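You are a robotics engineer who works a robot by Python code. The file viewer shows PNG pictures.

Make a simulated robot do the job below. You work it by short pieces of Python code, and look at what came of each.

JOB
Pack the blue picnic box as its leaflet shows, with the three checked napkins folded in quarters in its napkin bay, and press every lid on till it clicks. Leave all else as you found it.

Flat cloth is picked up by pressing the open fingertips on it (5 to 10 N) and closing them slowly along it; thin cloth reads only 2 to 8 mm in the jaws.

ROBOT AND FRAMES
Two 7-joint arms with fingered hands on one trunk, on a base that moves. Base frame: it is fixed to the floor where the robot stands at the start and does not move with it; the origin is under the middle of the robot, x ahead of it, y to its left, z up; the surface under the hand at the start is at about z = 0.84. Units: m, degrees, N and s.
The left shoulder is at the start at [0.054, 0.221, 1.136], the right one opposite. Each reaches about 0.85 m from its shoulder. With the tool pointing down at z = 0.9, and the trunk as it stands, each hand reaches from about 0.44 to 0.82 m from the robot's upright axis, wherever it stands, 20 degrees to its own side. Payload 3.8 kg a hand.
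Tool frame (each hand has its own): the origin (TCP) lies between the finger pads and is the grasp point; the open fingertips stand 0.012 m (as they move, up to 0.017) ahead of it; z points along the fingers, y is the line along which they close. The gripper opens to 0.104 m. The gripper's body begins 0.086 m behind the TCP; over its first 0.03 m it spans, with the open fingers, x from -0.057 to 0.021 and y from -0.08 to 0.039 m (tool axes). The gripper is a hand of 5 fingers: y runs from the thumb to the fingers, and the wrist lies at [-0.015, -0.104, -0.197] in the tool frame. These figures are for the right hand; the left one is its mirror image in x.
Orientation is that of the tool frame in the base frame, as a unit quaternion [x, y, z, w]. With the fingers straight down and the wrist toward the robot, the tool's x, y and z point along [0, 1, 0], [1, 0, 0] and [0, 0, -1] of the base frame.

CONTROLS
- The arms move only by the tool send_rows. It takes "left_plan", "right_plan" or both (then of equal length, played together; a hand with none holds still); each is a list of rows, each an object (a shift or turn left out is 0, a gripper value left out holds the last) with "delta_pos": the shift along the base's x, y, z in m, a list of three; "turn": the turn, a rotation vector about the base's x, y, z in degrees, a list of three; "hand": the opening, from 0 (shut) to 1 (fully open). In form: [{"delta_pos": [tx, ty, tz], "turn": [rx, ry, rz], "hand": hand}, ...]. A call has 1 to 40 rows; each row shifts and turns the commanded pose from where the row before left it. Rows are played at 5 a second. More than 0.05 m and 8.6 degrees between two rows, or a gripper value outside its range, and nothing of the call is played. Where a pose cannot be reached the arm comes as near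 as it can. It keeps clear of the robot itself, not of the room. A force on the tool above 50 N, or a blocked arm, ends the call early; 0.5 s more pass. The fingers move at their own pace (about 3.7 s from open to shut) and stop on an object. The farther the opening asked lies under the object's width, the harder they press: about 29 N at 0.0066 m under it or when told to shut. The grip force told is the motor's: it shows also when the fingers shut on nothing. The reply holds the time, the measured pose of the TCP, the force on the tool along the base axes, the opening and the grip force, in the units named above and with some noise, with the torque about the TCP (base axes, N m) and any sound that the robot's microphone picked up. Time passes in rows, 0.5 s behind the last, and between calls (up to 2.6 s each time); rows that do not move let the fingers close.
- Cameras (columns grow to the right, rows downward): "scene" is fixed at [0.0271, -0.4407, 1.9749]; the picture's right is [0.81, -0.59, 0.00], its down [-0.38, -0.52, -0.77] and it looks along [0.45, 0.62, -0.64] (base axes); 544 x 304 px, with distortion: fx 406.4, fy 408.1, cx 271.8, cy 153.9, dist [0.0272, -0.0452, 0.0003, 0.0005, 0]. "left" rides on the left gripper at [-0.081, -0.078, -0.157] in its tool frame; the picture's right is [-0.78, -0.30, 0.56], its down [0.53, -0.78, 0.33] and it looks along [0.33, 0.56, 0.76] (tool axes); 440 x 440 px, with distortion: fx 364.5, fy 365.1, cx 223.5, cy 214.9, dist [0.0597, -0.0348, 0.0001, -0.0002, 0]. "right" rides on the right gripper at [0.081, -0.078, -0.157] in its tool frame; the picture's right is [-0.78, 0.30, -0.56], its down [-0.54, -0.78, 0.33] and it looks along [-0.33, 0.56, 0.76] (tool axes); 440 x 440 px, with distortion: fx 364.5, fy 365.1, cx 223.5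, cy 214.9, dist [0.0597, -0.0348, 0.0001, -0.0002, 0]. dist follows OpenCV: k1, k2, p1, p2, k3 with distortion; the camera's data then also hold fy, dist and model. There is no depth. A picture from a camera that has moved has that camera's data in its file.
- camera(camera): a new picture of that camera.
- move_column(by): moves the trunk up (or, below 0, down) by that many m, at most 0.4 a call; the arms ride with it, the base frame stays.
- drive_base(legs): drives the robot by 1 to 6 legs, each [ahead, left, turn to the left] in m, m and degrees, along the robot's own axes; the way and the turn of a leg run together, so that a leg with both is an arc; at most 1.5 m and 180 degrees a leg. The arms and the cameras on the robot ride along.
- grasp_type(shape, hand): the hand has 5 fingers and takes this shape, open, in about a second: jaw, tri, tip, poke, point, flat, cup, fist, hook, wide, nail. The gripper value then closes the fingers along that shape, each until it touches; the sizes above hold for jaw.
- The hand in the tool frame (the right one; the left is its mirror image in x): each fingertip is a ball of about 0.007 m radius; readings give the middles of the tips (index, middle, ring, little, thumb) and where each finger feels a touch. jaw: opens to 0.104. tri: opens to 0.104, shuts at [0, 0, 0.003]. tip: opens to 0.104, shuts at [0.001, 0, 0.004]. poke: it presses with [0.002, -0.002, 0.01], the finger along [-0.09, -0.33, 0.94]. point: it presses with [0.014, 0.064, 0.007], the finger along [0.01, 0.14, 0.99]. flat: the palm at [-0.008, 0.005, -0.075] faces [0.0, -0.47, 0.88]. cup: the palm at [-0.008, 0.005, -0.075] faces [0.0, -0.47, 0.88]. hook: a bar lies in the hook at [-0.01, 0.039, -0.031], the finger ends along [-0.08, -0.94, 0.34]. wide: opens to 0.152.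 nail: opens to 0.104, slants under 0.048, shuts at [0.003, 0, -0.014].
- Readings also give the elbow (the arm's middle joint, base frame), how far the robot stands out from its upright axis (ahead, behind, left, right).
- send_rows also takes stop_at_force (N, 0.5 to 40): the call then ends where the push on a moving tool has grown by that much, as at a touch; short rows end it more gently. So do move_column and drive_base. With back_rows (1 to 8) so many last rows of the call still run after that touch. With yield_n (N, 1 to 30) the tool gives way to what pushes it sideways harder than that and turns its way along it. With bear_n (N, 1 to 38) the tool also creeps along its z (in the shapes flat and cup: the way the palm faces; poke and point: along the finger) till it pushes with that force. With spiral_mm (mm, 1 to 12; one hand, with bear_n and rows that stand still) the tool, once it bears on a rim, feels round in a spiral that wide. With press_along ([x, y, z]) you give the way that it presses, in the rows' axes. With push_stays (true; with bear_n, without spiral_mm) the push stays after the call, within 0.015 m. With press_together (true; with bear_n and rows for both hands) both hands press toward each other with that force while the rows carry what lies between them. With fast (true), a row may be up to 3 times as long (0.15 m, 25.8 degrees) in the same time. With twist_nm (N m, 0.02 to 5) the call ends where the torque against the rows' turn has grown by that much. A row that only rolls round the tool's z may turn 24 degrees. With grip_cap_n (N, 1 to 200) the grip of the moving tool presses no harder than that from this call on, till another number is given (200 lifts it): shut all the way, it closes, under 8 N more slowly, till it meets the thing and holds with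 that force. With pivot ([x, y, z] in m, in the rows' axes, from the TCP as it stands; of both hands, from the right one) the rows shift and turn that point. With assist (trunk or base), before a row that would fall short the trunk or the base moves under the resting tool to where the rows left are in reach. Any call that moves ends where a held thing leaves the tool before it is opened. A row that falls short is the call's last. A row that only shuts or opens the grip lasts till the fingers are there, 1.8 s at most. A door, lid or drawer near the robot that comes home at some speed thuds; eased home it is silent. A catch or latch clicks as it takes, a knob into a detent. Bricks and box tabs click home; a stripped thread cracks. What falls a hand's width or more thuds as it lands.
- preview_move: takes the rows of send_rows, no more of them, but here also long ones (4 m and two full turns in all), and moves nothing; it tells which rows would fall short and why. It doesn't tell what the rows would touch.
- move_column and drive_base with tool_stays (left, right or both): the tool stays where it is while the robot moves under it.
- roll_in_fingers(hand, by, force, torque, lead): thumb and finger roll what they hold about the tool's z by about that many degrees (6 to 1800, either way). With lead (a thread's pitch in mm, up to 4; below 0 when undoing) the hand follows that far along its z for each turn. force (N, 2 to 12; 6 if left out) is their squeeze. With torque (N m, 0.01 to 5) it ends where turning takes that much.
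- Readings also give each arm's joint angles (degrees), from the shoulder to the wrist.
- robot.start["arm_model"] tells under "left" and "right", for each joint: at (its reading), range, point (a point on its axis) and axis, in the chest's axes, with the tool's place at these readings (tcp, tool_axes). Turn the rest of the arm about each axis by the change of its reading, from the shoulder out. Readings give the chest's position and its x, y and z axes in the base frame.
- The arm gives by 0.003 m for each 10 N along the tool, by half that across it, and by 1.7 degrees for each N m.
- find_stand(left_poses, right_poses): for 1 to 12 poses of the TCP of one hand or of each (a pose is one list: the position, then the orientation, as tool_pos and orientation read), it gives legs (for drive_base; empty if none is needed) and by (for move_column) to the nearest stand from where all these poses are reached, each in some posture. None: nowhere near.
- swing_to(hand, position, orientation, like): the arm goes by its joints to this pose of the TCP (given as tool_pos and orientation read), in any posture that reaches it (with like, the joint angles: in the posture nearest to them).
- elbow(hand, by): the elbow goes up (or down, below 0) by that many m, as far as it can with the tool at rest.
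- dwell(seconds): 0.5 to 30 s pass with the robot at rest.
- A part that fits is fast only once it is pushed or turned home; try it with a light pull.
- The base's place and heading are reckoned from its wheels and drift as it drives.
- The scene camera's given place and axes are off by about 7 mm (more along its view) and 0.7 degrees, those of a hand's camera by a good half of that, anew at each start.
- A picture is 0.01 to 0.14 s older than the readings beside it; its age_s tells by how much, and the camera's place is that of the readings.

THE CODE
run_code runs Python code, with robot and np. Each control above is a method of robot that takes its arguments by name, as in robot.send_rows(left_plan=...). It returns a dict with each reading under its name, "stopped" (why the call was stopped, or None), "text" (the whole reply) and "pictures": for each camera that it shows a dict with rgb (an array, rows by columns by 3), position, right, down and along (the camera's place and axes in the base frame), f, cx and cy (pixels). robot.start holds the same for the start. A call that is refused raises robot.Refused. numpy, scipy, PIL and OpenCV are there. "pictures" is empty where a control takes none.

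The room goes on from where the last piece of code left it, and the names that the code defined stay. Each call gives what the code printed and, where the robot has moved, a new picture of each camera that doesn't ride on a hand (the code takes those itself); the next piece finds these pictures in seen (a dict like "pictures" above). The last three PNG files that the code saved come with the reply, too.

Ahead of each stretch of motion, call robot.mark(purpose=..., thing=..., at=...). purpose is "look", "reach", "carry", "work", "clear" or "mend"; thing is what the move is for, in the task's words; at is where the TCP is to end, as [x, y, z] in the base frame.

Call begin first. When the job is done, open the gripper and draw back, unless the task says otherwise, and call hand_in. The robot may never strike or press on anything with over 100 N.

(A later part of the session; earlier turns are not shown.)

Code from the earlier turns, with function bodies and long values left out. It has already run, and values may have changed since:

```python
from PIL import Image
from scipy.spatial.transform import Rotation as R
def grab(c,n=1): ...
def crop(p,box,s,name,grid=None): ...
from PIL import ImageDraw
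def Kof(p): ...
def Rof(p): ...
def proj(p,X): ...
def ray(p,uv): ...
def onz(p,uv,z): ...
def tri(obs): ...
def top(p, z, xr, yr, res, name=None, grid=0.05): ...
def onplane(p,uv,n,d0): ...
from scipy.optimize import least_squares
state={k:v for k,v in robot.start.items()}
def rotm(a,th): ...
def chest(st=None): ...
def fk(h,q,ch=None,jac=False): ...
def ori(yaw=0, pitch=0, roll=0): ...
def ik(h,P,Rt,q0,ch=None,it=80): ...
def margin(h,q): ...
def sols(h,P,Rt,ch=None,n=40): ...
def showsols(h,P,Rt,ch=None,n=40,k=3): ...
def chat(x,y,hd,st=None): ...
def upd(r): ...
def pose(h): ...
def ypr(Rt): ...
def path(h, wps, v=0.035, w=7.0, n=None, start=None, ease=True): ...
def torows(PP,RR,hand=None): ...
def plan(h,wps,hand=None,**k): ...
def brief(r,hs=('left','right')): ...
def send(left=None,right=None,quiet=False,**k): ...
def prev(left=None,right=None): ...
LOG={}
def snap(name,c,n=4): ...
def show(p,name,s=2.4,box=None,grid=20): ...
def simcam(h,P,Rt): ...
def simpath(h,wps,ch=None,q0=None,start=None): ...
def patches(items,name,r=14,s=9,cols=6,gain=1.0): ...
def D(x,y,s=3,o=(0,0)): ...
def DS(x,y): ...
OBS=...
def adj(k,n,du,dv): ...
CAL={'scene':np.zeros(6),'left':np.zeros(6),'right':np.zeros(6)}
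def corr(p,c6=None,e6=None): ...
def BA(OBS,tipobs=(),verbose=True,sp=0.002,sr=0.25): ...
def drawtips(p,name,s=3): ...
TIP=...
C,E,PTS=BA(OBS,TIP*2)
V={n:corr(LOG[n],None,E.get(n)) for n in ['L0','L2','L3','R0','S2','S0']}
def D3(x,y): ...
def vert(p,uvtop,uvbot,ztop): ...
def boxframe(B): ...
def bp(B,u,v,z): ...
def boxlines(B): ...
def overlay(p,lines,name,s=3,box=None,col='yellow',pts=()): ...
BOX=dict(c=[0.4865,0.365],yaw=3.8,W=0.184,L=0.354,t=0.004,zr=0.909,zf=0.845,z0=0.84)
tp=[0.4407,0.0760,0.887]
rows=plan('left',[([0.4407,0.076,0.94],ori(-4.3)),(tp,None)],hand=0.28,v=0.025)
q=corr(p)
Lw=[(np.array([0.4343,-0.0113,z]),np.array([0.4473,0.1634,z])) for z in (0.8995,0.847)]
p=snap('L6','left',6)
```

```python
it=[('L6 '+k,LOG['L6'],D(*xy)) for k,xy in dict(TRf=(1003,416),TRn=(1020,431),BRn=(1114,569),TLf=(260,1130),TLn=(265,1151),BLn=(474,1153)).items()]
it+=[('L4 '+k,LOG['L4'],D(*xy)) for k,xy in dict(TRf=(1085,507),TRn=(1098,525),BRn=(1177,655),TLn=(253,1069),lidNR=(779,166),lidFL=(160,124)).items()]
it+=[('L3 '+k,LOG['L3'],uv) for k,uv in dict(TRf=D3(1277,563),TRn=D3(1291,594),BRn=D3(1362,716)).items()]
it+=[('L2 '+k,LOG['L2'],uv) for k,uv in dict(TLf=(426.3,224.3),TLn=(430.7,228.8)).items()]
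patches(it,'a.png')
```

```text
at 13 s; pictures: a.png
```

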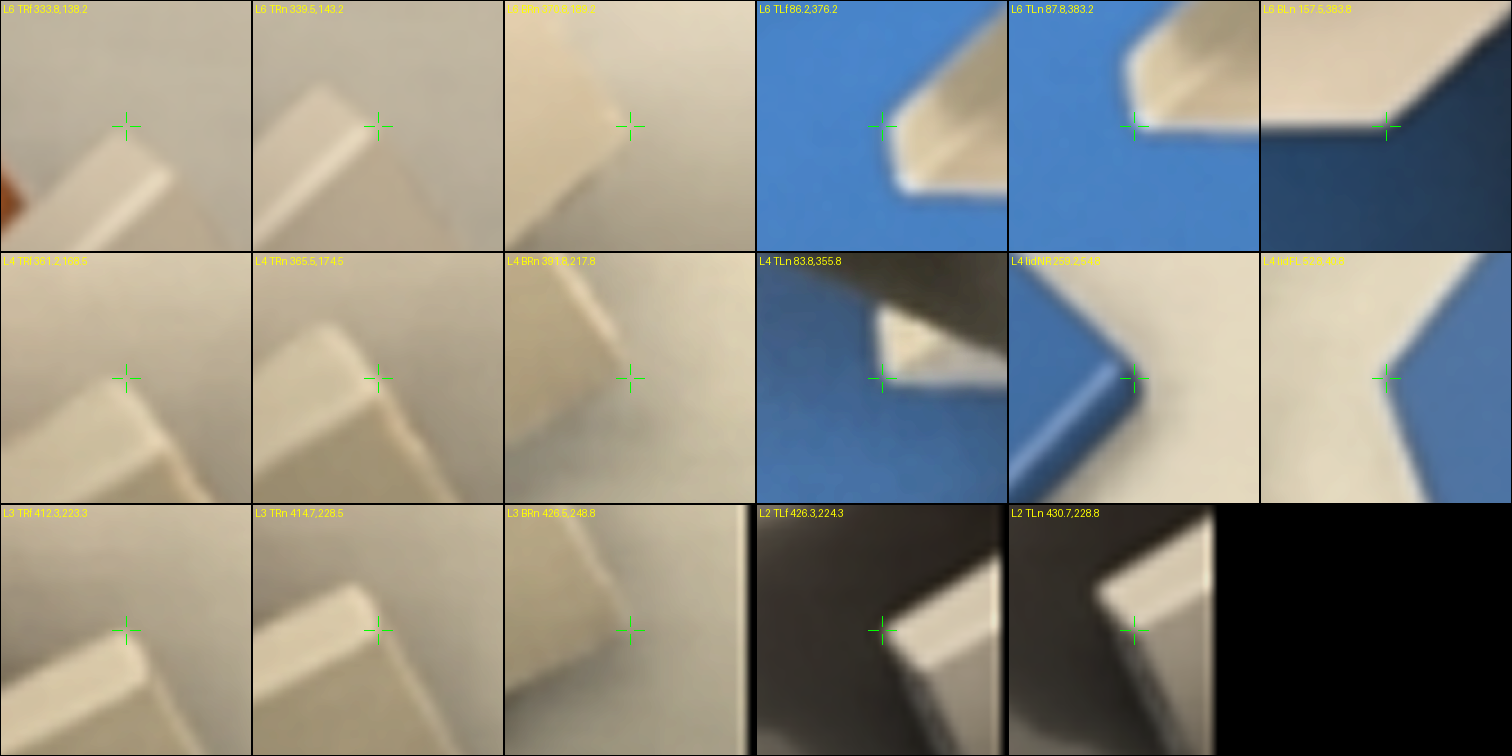

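```python
def toolcam(p):
    # the corrected camera in the tool frame
    q=corr(p); P,Rt=p['tool']; o=dict(q); o['position']=(q['position']-P)@Rt
    for k in('right','down','along'): o[k]=q[k]@Rt
    return o
def pcorner(k,L,H,T):
    # plate frame: origin top centre, x toward L end, y toward far face, z down
    return np.array([L/2 if k[1]=='L' else -L/2 if k[1]=='R' else 0, T/2 if k[2]=='f' else -T/2, 0 if k[0]=='T' else H])
def fitplate(p,obs,L,H,T=0.004,x0=None,sL=0.0005,sH=0.001,prior=None):
    c=toolcam(p)
    def f(x):
        Rp=R.from_rotvec(x[3:6]).as_matrix()
        r=[(proj(c,x[:3]+Rp@pcorner(k,x[6],x[7],x[8]))[0]-uv)/0.5 for k,uv in obs.items()]
        r.append([(x[6]-L)/sL,(x[7]-H)/sH,(x[8]-T)/0.0005])
        if prior is not None: r.append(prior(x,Rp))
        return np.concatenate(r)
    s=least_squares(f,np.r_[0,0,-0.012,0,0,0,L,H,T],x_scale=0.003)
    x=s.x; sd=np.sqrt(np.diag(np.linalg.inv(s.jac.T@s.jac)))
    print('pos',x[:3],'rot',np.degrees(x[3:6]).round(2),'dims',x[6:],'res',s.fun.round(1),'sd',(sd[:3]*1000).round(2),np.degrees(sd[3:6]).round(2))
    return x[:3],R.from_rotvec(x[3:6]).as_matrix(),x[6:]
fitplate(LOG['L4'],dict(TRf=(360.7,168.5),TRn=(365.5,176.3),BRn=(391.8,217.8),TLn=(83.6,356.3)),0.175,0.053,sL=0.01,sH=0.01,prior=lambda x,Rp:(R.from_matrix(LOG['L4']['tool'][1]@Rp@ori(-4.3).T).as_rotvec(degrees=True)[1:]/0.3).tolist()+[((LOG['L4']['tool'][0]+LOG['L4']['tool'][1]@x[:3])[2]-0.8997)/0.0005])
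WP=fitplate(LOG['L6'],dict(TRf=(333.7,138.2),TRn=(339.5,143.2),BRn=(370.8,189.2),TLf=(86.3,376.2),TLn=(87.8,383.4),BLn=(157.8,383.8)),0.175,0.053)
print(WP[0]+WP[1]@[0,0,0.016])
```

```text
pos [ 0.0017  0.0004 -0.0122] rot [-0.15  0.45 -0.56] dims [0.1787 0.0535 0.0043] res [-0.6  0.7  0.4 -0.3  0.4 -0.2 -0.2 -0.3  0.4  0.1  0.5 -0.   0.8  0. ] sd [0.46 0.33 0.5 ] [0.3  0.27 0.17]
pos [-0.001   0.0007 -0.0163] rot [  1.2    0.37 -12.52] dims [0.1751 0.0522 0.0041] res [-0.4 -0.5 -0.  -1.   0.2  1.9  0.4  0.6  0.6  0.5 -1.  -1.3  0.1 -0.8  0.1] sd [0.31 0.36 0.53] [0.36 0.3  0.21]
[-0.0009  0.0003 -0.0003]
at 13 s; pictures: none, as the robot has not moved
```

```python
OBS['lidNR'].update(L4=(259.2,54.3),L6=D(877,287))
OBS['lidFL'].update(L4=(52.8,40.8),L6=D(269,194))
OBS['wlid'].update(L4=D(94,287),L6=D(216,348))
OBS['wpot'].update(L6=D(96,198))
OBS['whTRf']={'L3':(412.0,223.3),'L4':(360.7,168.5)}
OBS['whTRn']={'L3':(414.7,229),'L4':(365.5,176.3)}
OBS['whBRn']={'L3':(426.5,248.8),'L4':(391.8,217.8)}
OBS['whTLn']={'L2':(430.7,228.8),'L4':(83.6,356.3)}
OBS['orTR']={'L3':D3(926,74),'L4':D(861,202)}
OBS['orBR']={'L3':D3(1008,210),'L4':D(939,323)}
OBS['grTR']={'L3':D3(1014,363),'L4':D(902,384)}
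OBS['grBR']={'L3':D3(1096,482),'L4':D(992,499)}
OBS['hdlNRb']={'L2':D(987,112),'L3':D(651,319),'L4':D(420,176),'L6':D(536,271)}
OBS['hdlNLb']={'L2':D(962,141),'L3':D(627,344),'L4':D(393,209),'L6':D(511,298)}
OBS['boxNR'].update(L6=D(420,1284))
it=[(k+' '+n,LOG[n],uv) for k in ('hdlNRb','hdlNLb','orTR','orBR','grTR','grBR','wlid') for n,uv in OBS[k].items()]+[('x',LOG['L6'],OBS[k]['L6']) for k in ('lidNR','lidFL','wpot','boxNR')]
patches(it,'a.png')
C,E,PTS=BA(OBS,TIP*2); CAL.update(C)
print(np.linalg.norm(PTS['whTRn']-PTS['whTLn']))
```

```text
cost 17.654112327249514 262
scene [ 3.9 -2.8  4.6] [ 0.2  -0.01 -0.67]
left [ 5.4  1.  -1.2] [-0.32 -0.06  0.19]
right [-1.  -1.7 -4.2] [0.12 0.11 0.42]
L0 [-0.1  0.   0.1] [-0.01 -0.01  0.02]
L2 [ 0.2  0.1 -0.2] [ 0.12  0.   -0.06]
L3 [ 0.8 -0.9  0.1] [ 0.08 -0.11  0.05]
L4 [ 0.3 -0.4 -0.1] [ 0.05 -0.02 -0.06]
L6 [-0.  -0.5  0.7] [-0.05 -0.02 -0.05]
Lleaf [-0.2  0.7 -1.2] [-0.03  0.23  0.07]
R0 [-1.6  0.9  0.4] [ 0.05 -0.12 -0.15]
lidFL [0.9484 0.1919 0.8468] [('L2', 0.1), ('L3', 0.3), ('S2', 0.1), ('L4', 0.1), ('L6', 0.3)]
lidNL [0.5965 0.1682 0.8429] [('L2', 0.0), ('S2', 0.0)]
lidNR [ 0.6077 -0.0151  0.8442] [('L3', 0.1), ('S2', 0.1), ('R0', 0.3), ('L4', 0.2), ('L6', 0.3)]
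lidFR [0.961  0.0085 0.8453] [('S2', 0.2), ('R0', 0.2)]
wpot [0.991  0.267  0.8933] [('L2', 0.6), ('L3', 0.2), ('S2', 0.4), ('Lleaf', 0.1), ('L6', 0.2)]
wlid [0.8694 0.2476 0.8514] [('L2', 0.3), ('L3', 0.3), ('S2', 0.1), ('L4', 0.3), ('L6', 0.1)]
glid [1.0136 0.0934 0.8491] [('L3', 0.6), ('S2', 0.1), ('R0', 0.4)]
rpot [0.6629 0.2354 0.8926] [('L2', 0.0), ('S2', 0.0)]
gpot [0.7103 0.5182 0.8916] [('L0', 0.0), ('S2', 0.0)]
bpot [0.7082 0.42   0.8909] [('Lleaf', 0.2), ('S2', 0.2)]
yelFR [1.0321 0.3193 0.8468] [('L2', 0.2), ('L3', 0.5), ('Lleaf', 0.6)]
yelNR [0.7708 0.3094 0.8464] [('L2', 0.7), ('S2', 0.6)]
boxNR [0.4097 0.1875 0.9073] [('L2', 0.5), ('L3', 0.0), ('S2', 0.7), ('L6', 0.1)]
boxFR [0.5857 0.1975 0.9109] [('L2', 0.1), ('S2', 0.1)]
boxFL [0.5616 0.5418 0.912 ] [('L0', 0.1), ('S0', 0.1)]
N_bl [0.4708 0.4967 0.8485] [('L0', 0.2), ('L2', 0.2)]
S_r [0.4838 0.4052 0.8474] [('L0', 0.1), ('L3', 0.1)]
orTL [0.5396 0.1546 0.8849] [('L2', 0.5), ('S2', 0.6)]
grTL [0.4919 0.1472 0.8872] [('L2', 0.4), ('L3', 0.4)]
whTL [0.4481 0.162  0.8997] [('L2', 0.1), ('S2', 0.1)]
notch [0.5292 0.0673 0.8915] [('L3', 0.4), ('R0', 0.1), ('S2', 0.8)]
leafBR [0.8591 0.1323 1.1697] [('Lleaf', 0.1), ('S2', 0.1)]
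leafBL [0.8309 0.5542 1.1687] [('Lleaf', 0.3), ('S2', 0.2)]
leafTR [1.0076 0.1447 1.4329] [('Lleaf', 0.5), ('S2', 0.2)]
whTRf [ 0.4363 -0.0124  0.902 ] [('L3', 0.1), ('L4', 0.1)]
whTRn [ 0.432  -0.0117  0.902 ] [('L3', 0.4), ('L4', 0.2)]
whBRn [ 0.4333 -0.0119  0.8464] [('L3', 0.2), ('L4', 0.1)]
whTLn [0.4444 0.1627 0.9031] [('L2', 0.1), ('L4', 0.1)]
orTR [ 0.5269 -0.019   0.8884] [('L3', 0.0), ('L4', 0.0)]
orBR [ 0.5231 -0.0184  0.8511] [('L3', 0.1), ('L4', 0.1)]
grTR [ 0.4767 -0.0042  0.8988] [('L3', 0.2), ('L4', 0.1)]
grBR [ 0.4773 -0.0042  0.8537] [('L3', 0.0), ('L4', 0.0)]
hdlNRb [0.7295 0.078  0.8493] [('L2', 0.1), ('L3', 0.0), ('L4', 0.3), ('L6', 0.2)]
hdlNLb [0.7275 0.0926 0.8495] [('L2', 0.3), ('L3', 0.3), ('L4', 0.2), ('L6', 0.3)]
0.17489542913357695
at 13 s; pictures: a.png
```

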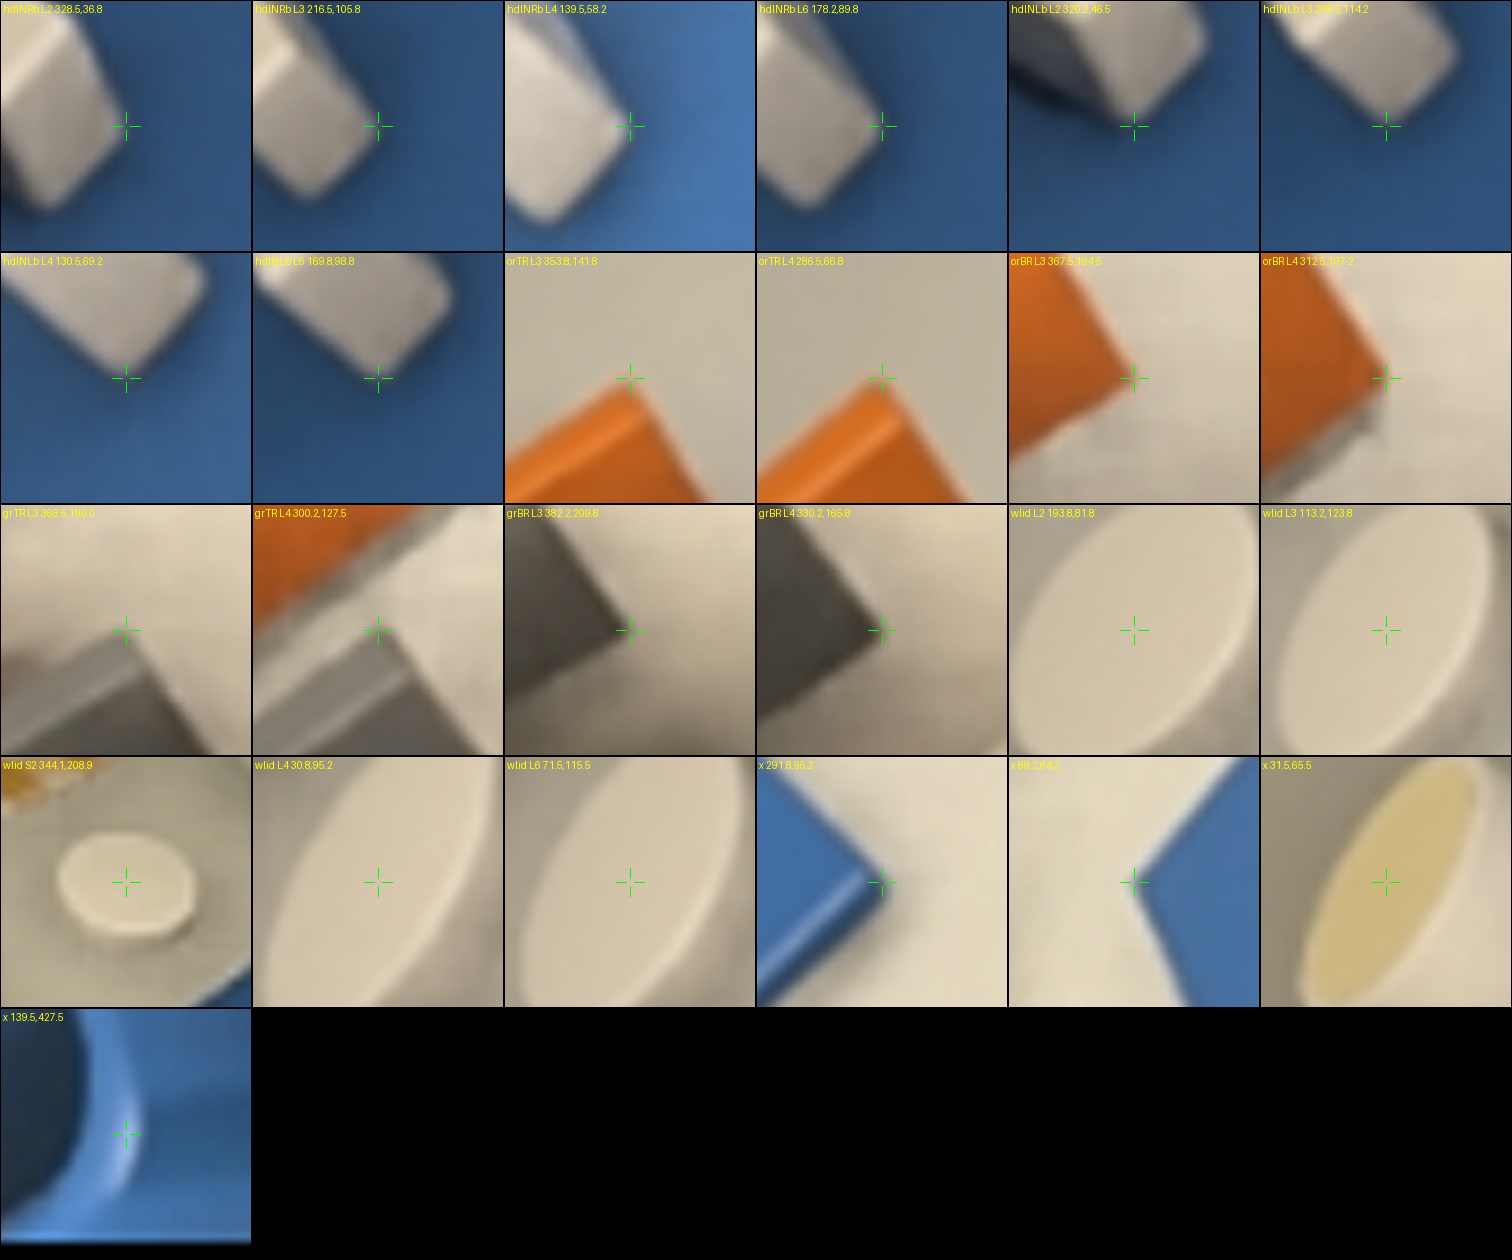

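```python
WP=fitplate(LOG['L6'],dict(TRf=(333.7,138.2),TRn=(339.5,143.2),BRn=(370.8,189.2),TLf=(86.3,376.2),TLn=(87.8,383.4),BLn=(157.8,383.8)),0.175,0.053)
def toolfor(HP,Xtop,yaw):
    Rt=ori(yaw)@HP[1].T; return np.array(Xtop)-Rt@HP[0],Rt
BOX.update(c=[0.4875,0.365],zr=0.911,zf=0.847,z0=0.842)
T1=toolfor(WP,[0.4875,0.3526,0.925+0.0525],-86.2); print(T1[0],ypr(T1[1]))
wps=[([0.447,0.11,0.985],ori(-12)),([0.475,0.28,0.99],ori(-75)),T1]
rows=plan('left',wps)
if prev(left=rows):
    robot.mark(purpose='carry',thing='white divider',at=T1[0].tolist())
    send(left=rows)
    p=snap('L7','left',8)
    def platelines(HP,Pt,Rt):
        L,H,T=HP[2]; c=lambda k:Pt+Rt@(HP[0]+HP[1]@pcorner(k,L,H,T)); col=(255,0,255,160)
        return [(c(a),c(b),col) for a,b in(('TLn','TRn'),('TRn','BRn'),('BRn','BLn'),('BLn','TLn'),('TLf','TRf'),('TLf','TLn'),('TRf','TRn'))]
    def slotlines(B,v,zt):
        return [(bp(B,s*(B['W']/2-B['t']-0.004),v+d,B['zf']),bp(B,s*(B['W']/2-B['t']-0.004),v+d,zt),(0,255,0,150)) for s in(1,-1) for d in(-0.0045,0.0045)]
    overlay(corr(p),boxlines(BOX)+slotlines(BOX,-0.0124,0.898)+slotlines(BOX,-0.093,0.884)+platelines(WP,*p['tool']),'a.png'); show(p,'b.png',3)
```

```text
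pos [-0.0011  0.0005 -0.0166] rot [  1.19   0.37 -12.48] dims [0.1751 0.0522 0.0041] res [-0.4 -0.5 -0.  -1.   0.2  1.9  0.4  0.6  0.6  0.5 -1.  -1.3  0.1 -0.8  0.1] sd [0.31 0.36 0.53] [0.36 0.3  0.21]
[0.4886 0.3526 0.9609] [-98.6779   1.2184  -0.2384]
every row is in reach
left [0.4887 0.3523 0.9601] ypr [-98.5   1.6  -0.5] F [-0.2, 0.0, -0.4] open 0.0 grip 15.2 q [-56. 115.  58.  76. 141. -86. -94.] elb [0.1928, 0.475, 1.183]
  t 16.2 stopped None ['left_touch: [[-0.0061, 0.0031, 0.0037], [0.0092, 0.0, 0.0038], [0.0256, -0.0034, 0.0001], -, [0.001, -0.0027, 0.0026]]', "left joints allow a turn about the tool's z of: [90.0, -250.0]"]
at 16 s; pictures: scene, a.png, b.png
```

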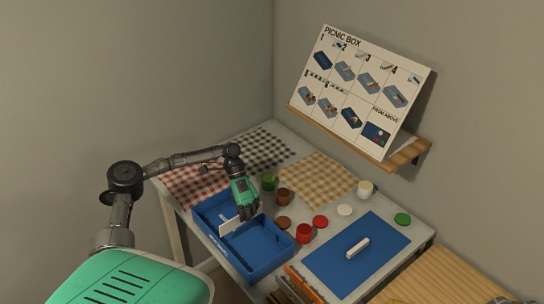

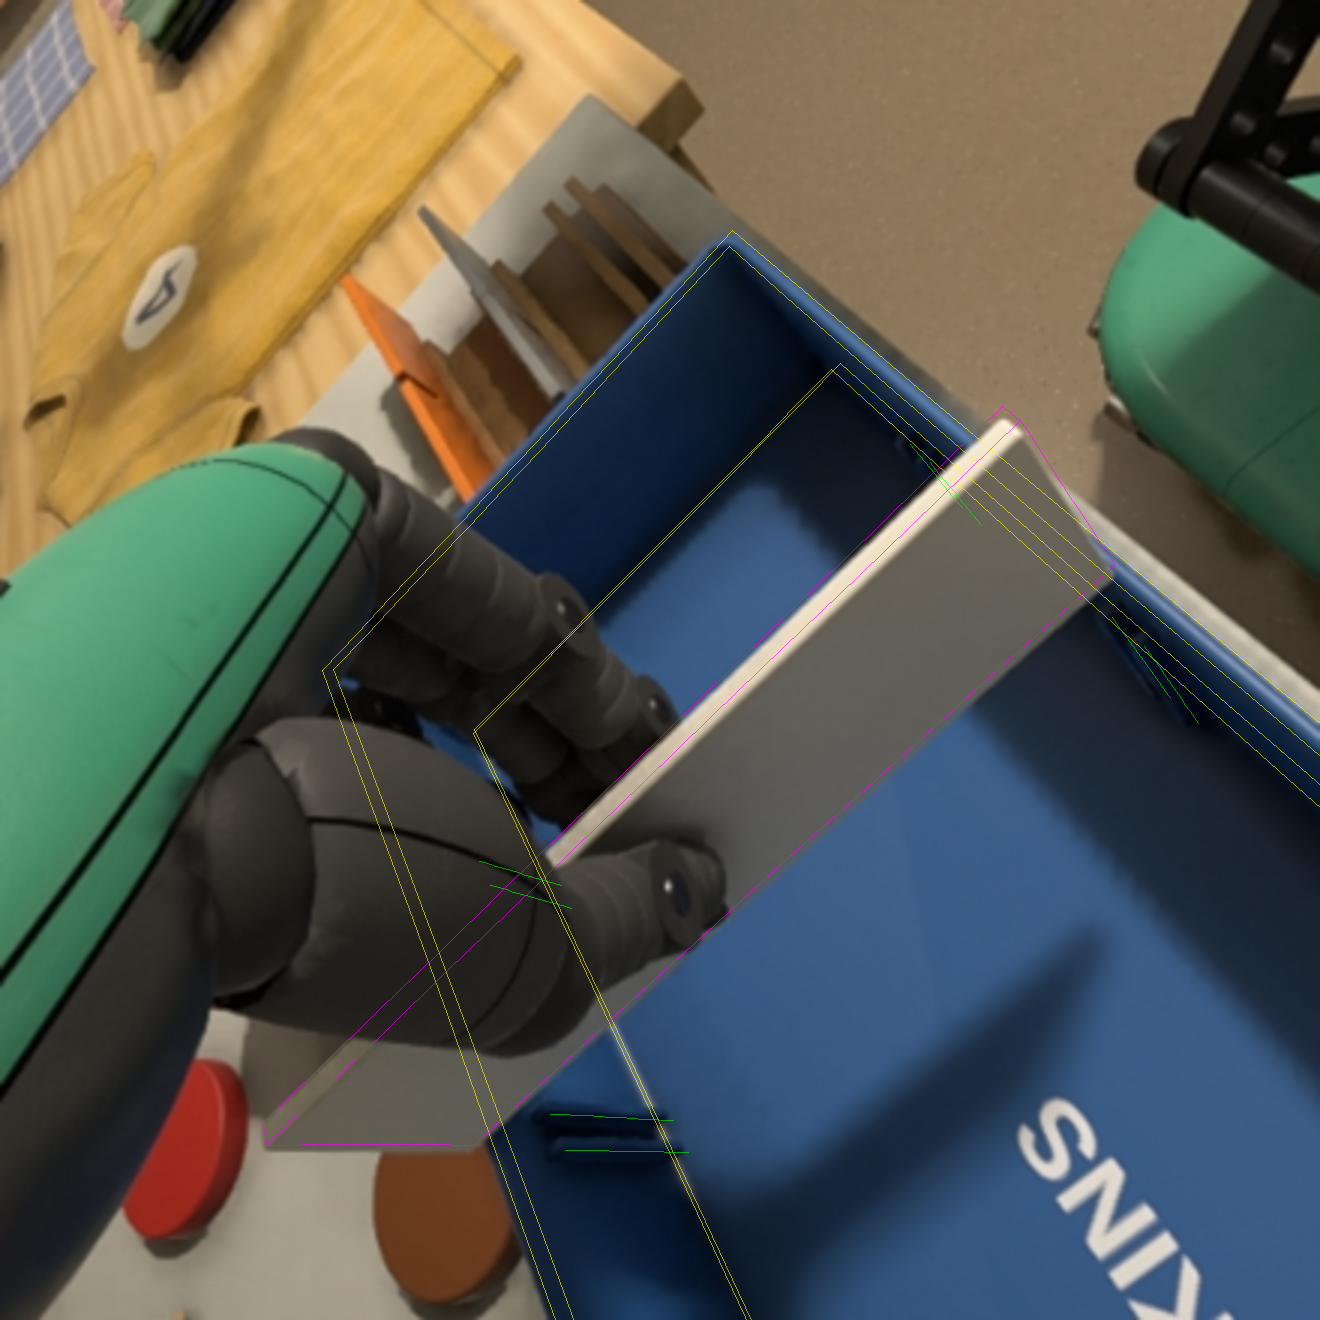

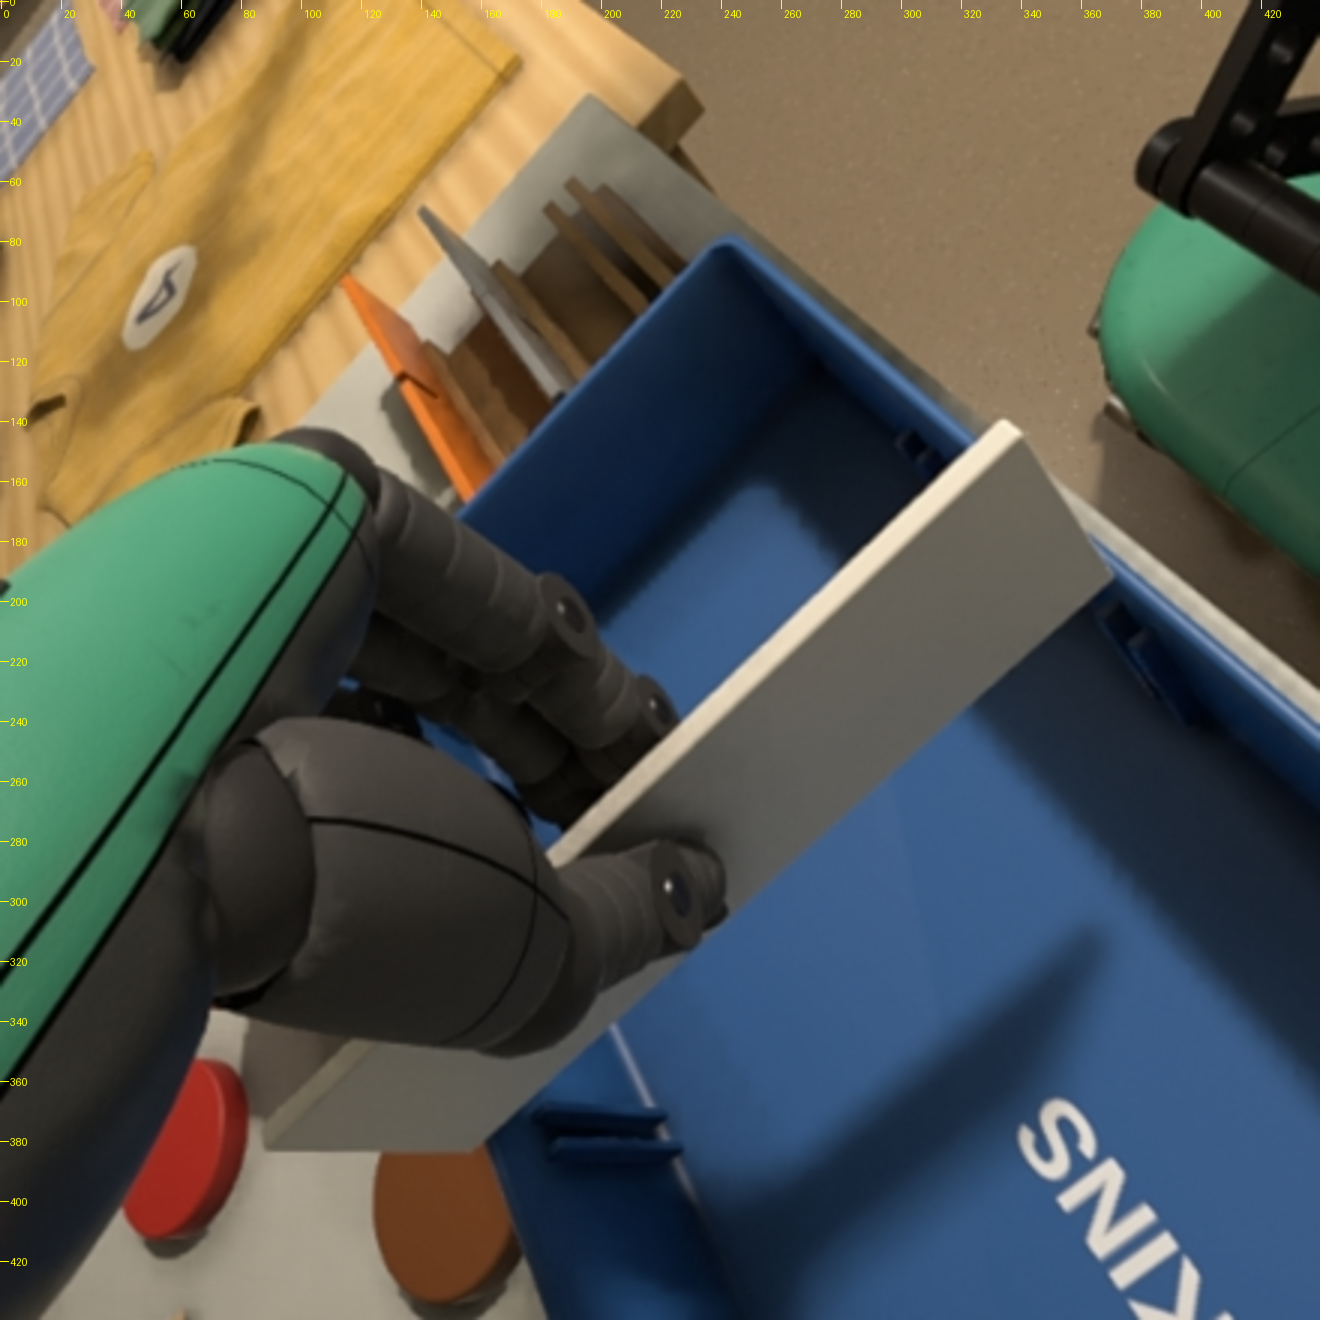

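```python
def zoom(p,box,s,name,gain=1.0,gamma=1.0,grid=10):
    q=dict(p); q['rgb']=np.clip(255*(p['rgb']/255.)**gamma*gain,0,255).astype(np.uint8); crop(q,box,s,name,grid)
p=snap('L7','left',20)
zoom(p,(320,125,420,255),9,'a.png',1.3,0.6); zoom(p,(75,345,245,405),9,'b.png',1.3,0.6)
```

```text
at 16 s; pictures: a.png, b.png
```

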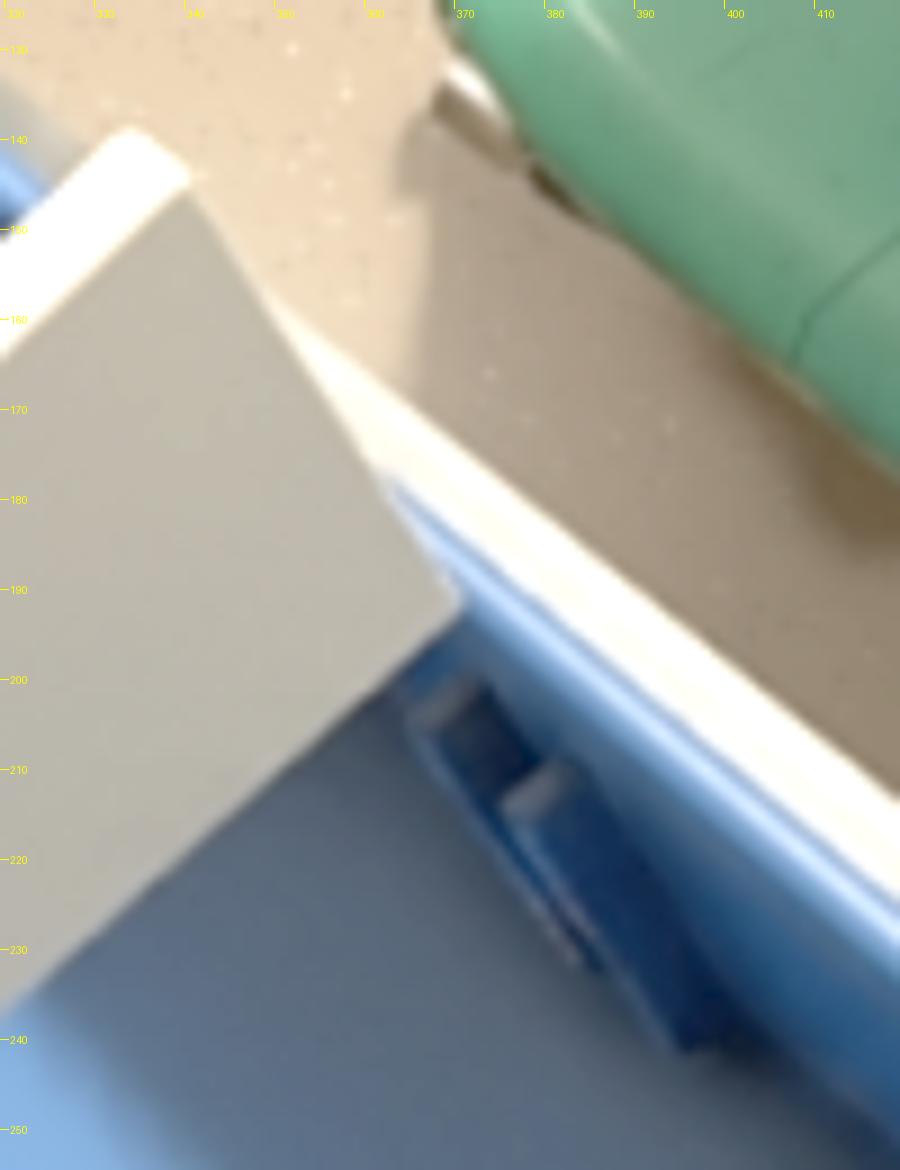

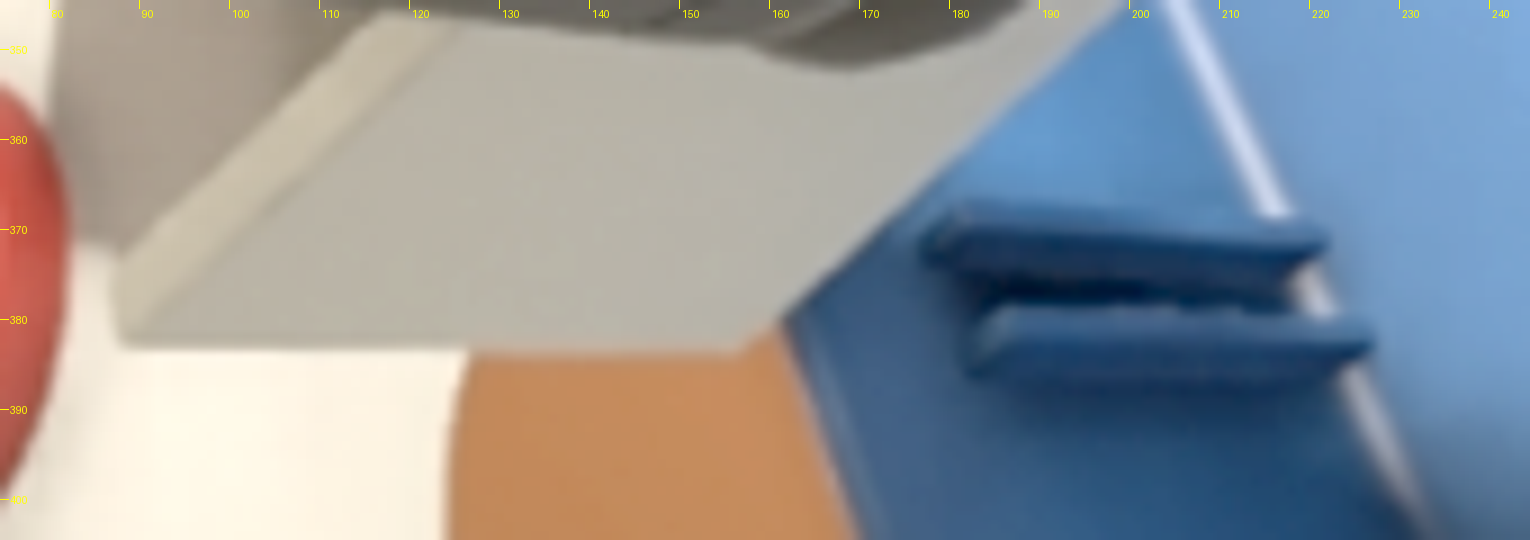

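```python
q=corr(p)
WP=fitplate(p,dict(TRf=(334,138.4),TRn=(340.8,144.5),BRn=(371.2,191.5),TLf=(86.6,374.8),TLn=(87.7,383.2),BLn=(156.8,383.7)),0.175,0.053)
Pt,Rt=p['tool']
for k in('BRn','BRf','BLn','BLf','TRn','TLn'): print(k,Pt+Rt@(WP[0]+WP[1]@pcorner(k,*WP[2])))
for z in (0.897,0.900):
    print('near',onz(q,[(372.5,200),(365.5,204.8),(382.5,209.8),(375.3,214)],z)); print('far',onz(q,[(177.3,372.5),(181,368.5),(182,385),(186,380)],z))
print('floor near',onz(q,[(385,232),(395,241)],0.847),'far',onz(q,[(222,370.7),(227.3,382),(220.3,377)],0.847))
print('ribs tri',tri([(q,(181,368.5)),(corr(LOG['L0']),(291,15)),(corr(LOG['L2']),(196,256.5))]),tri([(q,(186,380)),(corr(LOG['L0']),(283,22))]))
print('S',tri([(q,D(1046,1150)),(corr(LOG['L0']),(303.5,137.5))]))
print('rim near',onz(q,[(410,220),(380,196)],0.911),'rim far',onz(q,[(163,380),(172,404),(160.8,380)],0.911))
```

```text
pos [-0.0004 -0.     -0.0157] rot [  1.4    0.92 -12.45] dims [0.175  0.0522 0.0046] res [ 0.   0.5 -0.1 -1.   0.   0.6 -0.6  0.5  0.7 -0.2 -0.  -0.4  0.1 -0.8  1.3] sd [0.31 0.36 0.54] [0.36 0.3  0.21]
BRn [0.4013 0.3489 0.9231]
BRf [0.4016 0.3443 0.9231]
BLn [0.5759 0.361  0.9239]
BLf [0.5762 0.3564 0.924 ]
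TRn [0.401  0.3491 0.9753]
TLn [0.5756 0.3612 0.9762]
near [[0.4017 0.3401 0.897 ]
 [0.4066 0.3397 0.897 ]
 [0.4016 0.3491 0.897 ]
 [0.4062 0.3484 0.897 ]]
far [[0.5782 0.3516 0.897 ]
 [0.5742 0.3509 0.897 ]
 [0.5777 0.3609 0.897 ]
 [0.5733 0.3598 0.897 ]]
near [[0.4019 0.3416 0.9   ]
 [0.4068 0.3413 0.9   ]
 [0.4018 0.3505 0.9   ]
 [0.4064 0.3498 0.9   ]]
far [[0.576  0.3529 0.9   ]
 [0.5721 0.3523 0.9   ]
 [0.5755 0.3621 0.9   ]
 [0.5712 0.361  0.9   ]]
floor near [[0.407  0.3405 0.847 ]
 [0.4063 0.35   0.847 ]] far [[0.5733 0.3513 0.847 ]
 [0.5727 0.3609 0.847 ]
 [0.5769 0.3545 0.847 ]]
ribs tri (array([0.5709, 0.3529, 0.8996]), [0.0013, 0.0006, 0.0011]) (array([0.5701, 0.3621, 0.9006]), [0.0008, 0.0008])
S (array([0.4915, 0.4056, 0.8379]), [0.0002, 0.0002])
rim near [[0.3965 0.3694 0.911 ]
 [0.3984 0.348  0.911 ]] rim far [[0.5808 0.3558 0.911 ]
 [0.5793 0.3725 0.911 ]
 [0.5825 0.3548 0.911 ]]
at 16 s; pictures: none, as the robot has not moved
```

```python
robot.mark(purpose='carry',thing='white divider',at=[0.4892,0.3507,0.94])
rows=[{'delta_pos':[0.0005,-0.0016,-0.006],'turn':[0,0,-0.2]}]+[{'delta_pos':[0,0,-0.0047]}]*3
send(left=rows,stop_at_force=3)
p=snap('L8','left',12)
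zoom(p,(320,125,420,255),9,'a.png',1.3,0.6); zoom(p,(75,345,245,425),9,'b.png',1.3,0.6)
```

```text
left [0.4894 0.3513 0.9408] ypr [-98.9   1.6  -0.4] F [0.0, 0.2, -0.4] open 0.0 grip 15.4 q [-57. 116.  55.  76. 142. -83. -97.] elb [0.1971, 0.4728, 1.1841]
  t 17.5 stopped None ['left_touch: [[-0.0064, 0.0037, 0.0034], [0.0094, -0.0004, 0.0037], [0.0254, -0.0031, -0.0004], -, [0.0014, -0.0029, 0.0026]]', "left joints allow a turn about the tool's z of: [90.0, -250.0]"]
at 18 s; pictures: scene, a.png, b.png
```

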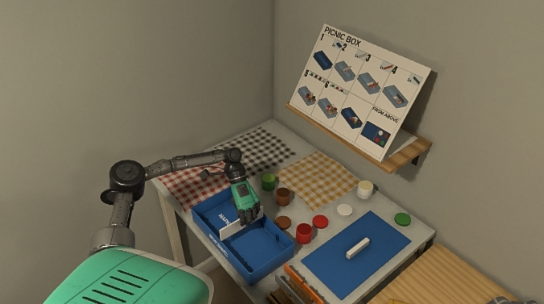

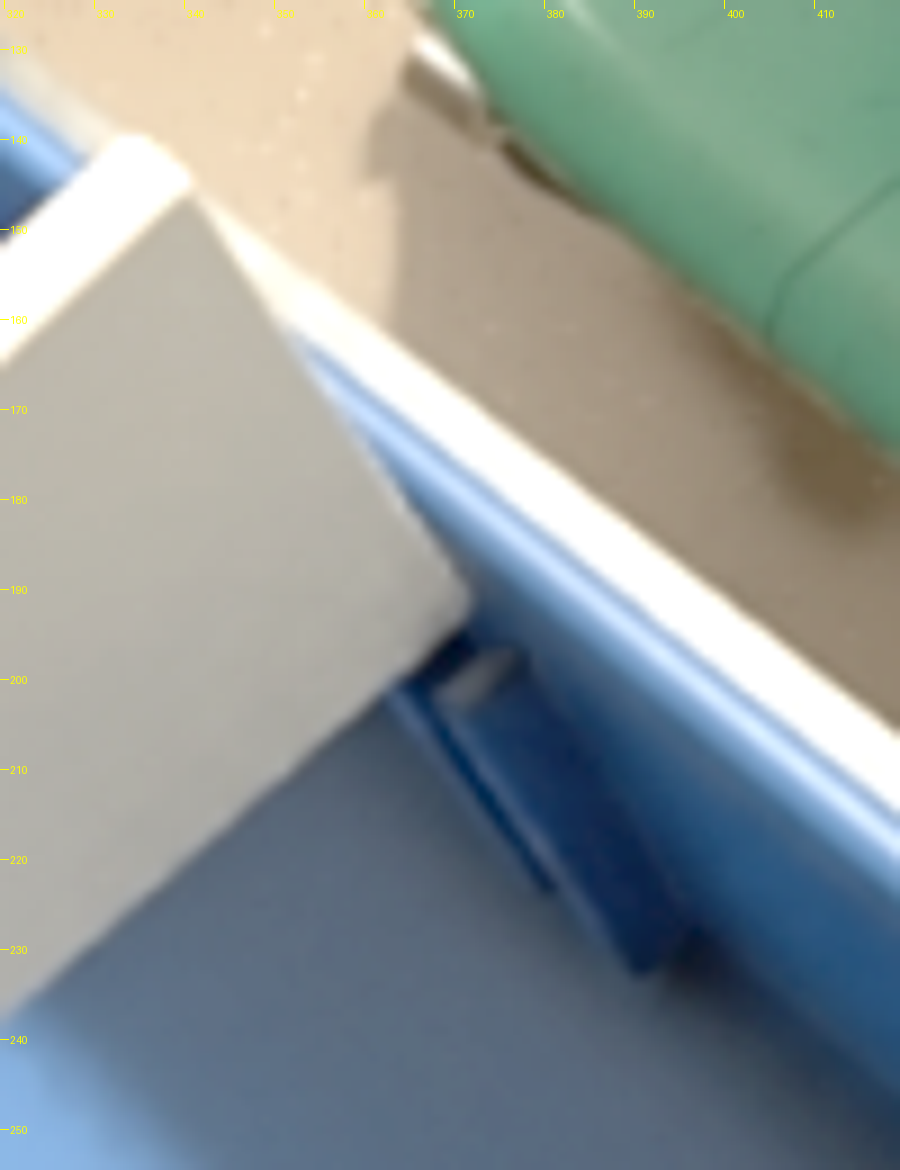

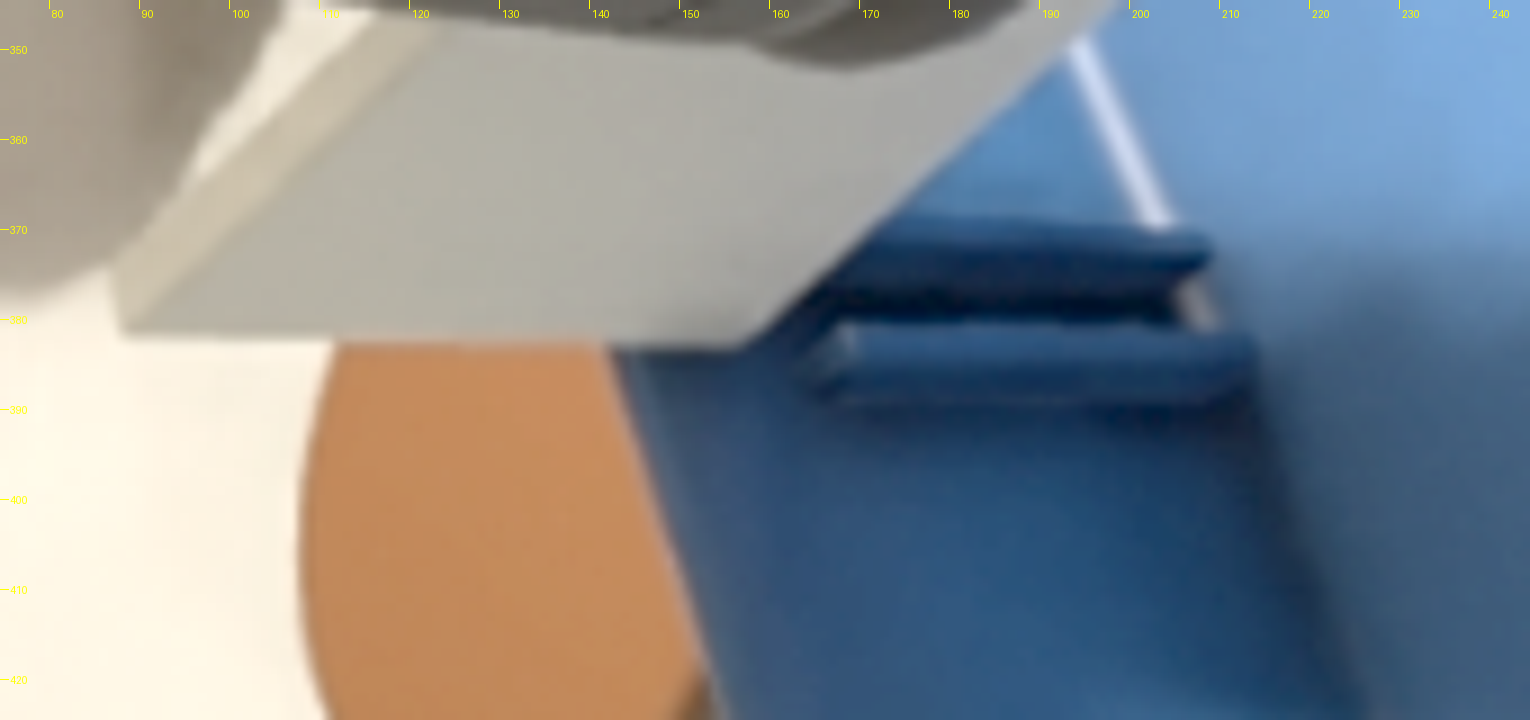

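```python
robot.mark(purpose='carry',thing='white divider',at=[0.4894,0.351,0.884])
rows=[{'delta_pos':[0,-0.0002,-0.004]}]+[{'delta_pos':[0,0,-0.005]}]*12
send(left=rows,stop_at_force=5)
p=snap('L9','left',8); zoom(p,(0,0,440,440),3,'a.png',1.1,0.75,20)
```

```text
left [0.4894 0.3502 0.8831] ypr [-98.8   1.6  -0.3] F [-0.3, 0.0, 1.7] open 0.0 grip 15.1 q [ -59.  118.   48.   76.  146.  -77. -103.] elb [0.208, 0.468, 1.1749]
  t 20.8 stopped stopped in row 13 (left hand): the force on the tool changed by as much as was asked; the commanded pose now lies on the row's line, as far along as the tool got ['left_touch: [[-0.0088, 0.0038, 0.0048], [0.0098, -0.0007, 0.0051], [0.0263, -0.0048, -0.0006], -, [0.0012, -0.0029, 0.003]]', "left joints allow a turn about the tool's z of: [90.0, -250.0]", "stopped in row 13 (left hand): the force on the tool changed by as much as was asked; the commanded pose now lies on the row's line, as far along as the tool got"]
at 21 s; pictures: scene, a.png
```

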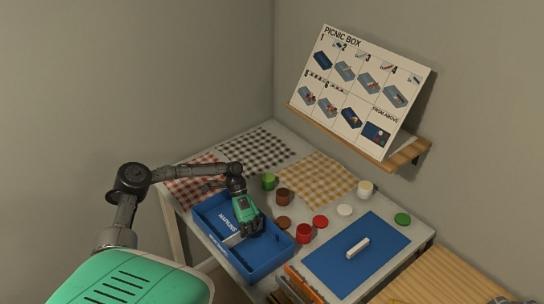

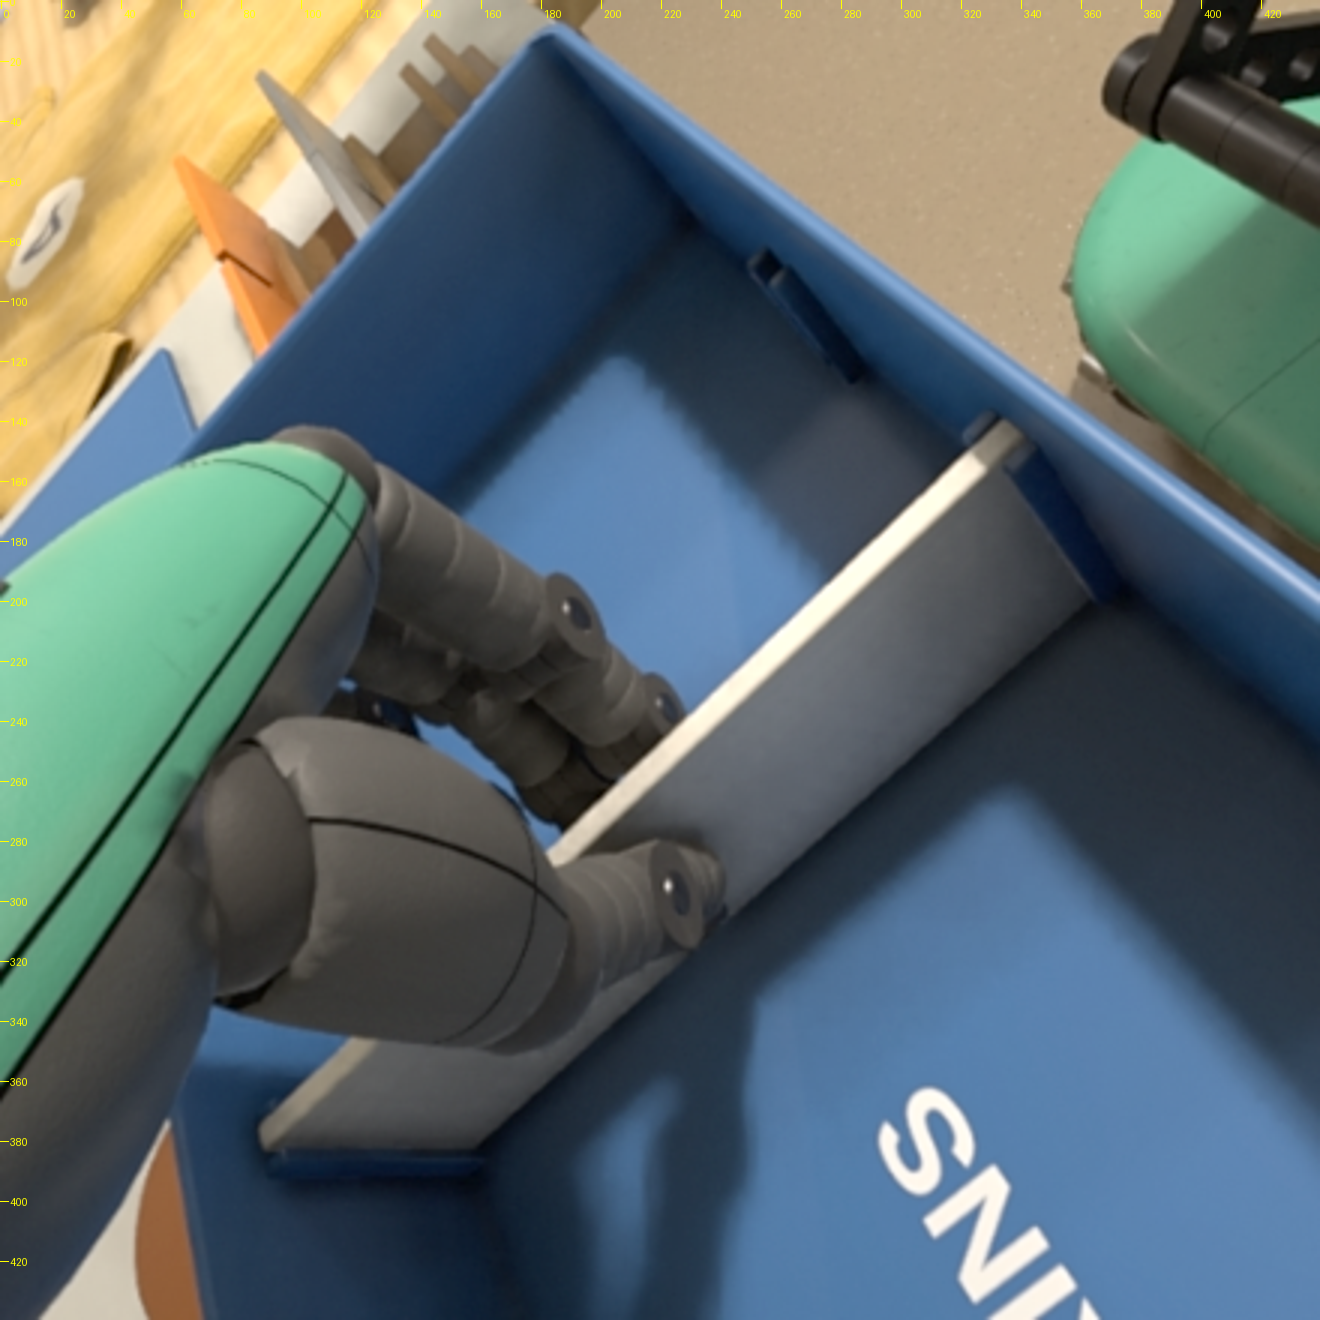

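```python
robot.mark(purpose='work',thing='white divider',at=[0.4894,0.3502,0.882])
r=send(left=[{'delta_pos':[0,0,-0.0015]}]*4,stop_at_force=14)
p=snap('L10','left',8); zoom(p,(300,110,420,230),9,'a.png',1.1,0.7,20); zoom(LOG['L9'],(300,110,420,230),9,'b.png',1.1,0.7,20)
```

```text
left [0.4891 0.35   0.8824] ypr [-98.8   1.6  -0.1] F [0.4, 1.2, 11.2] open 0.0 grip 14.7 q [ -60.  118.   48.   75.  146.  -76. -103.] elb [0.208, 0.468, 1.1749]
  t 21.9 stopped None ['left_touch: [[-0.0082, 0.004, 0.0048], [0.01, 0.0002, 0.0045], [0.026, -0.0036, -0.0002], -, [0.0006, -0.0033, 0.0032]]', "left joints allow a turn about the tool's z of: [90.0, -250.0]"]
at 22 s; pictures: scene, a.png, b.png
```

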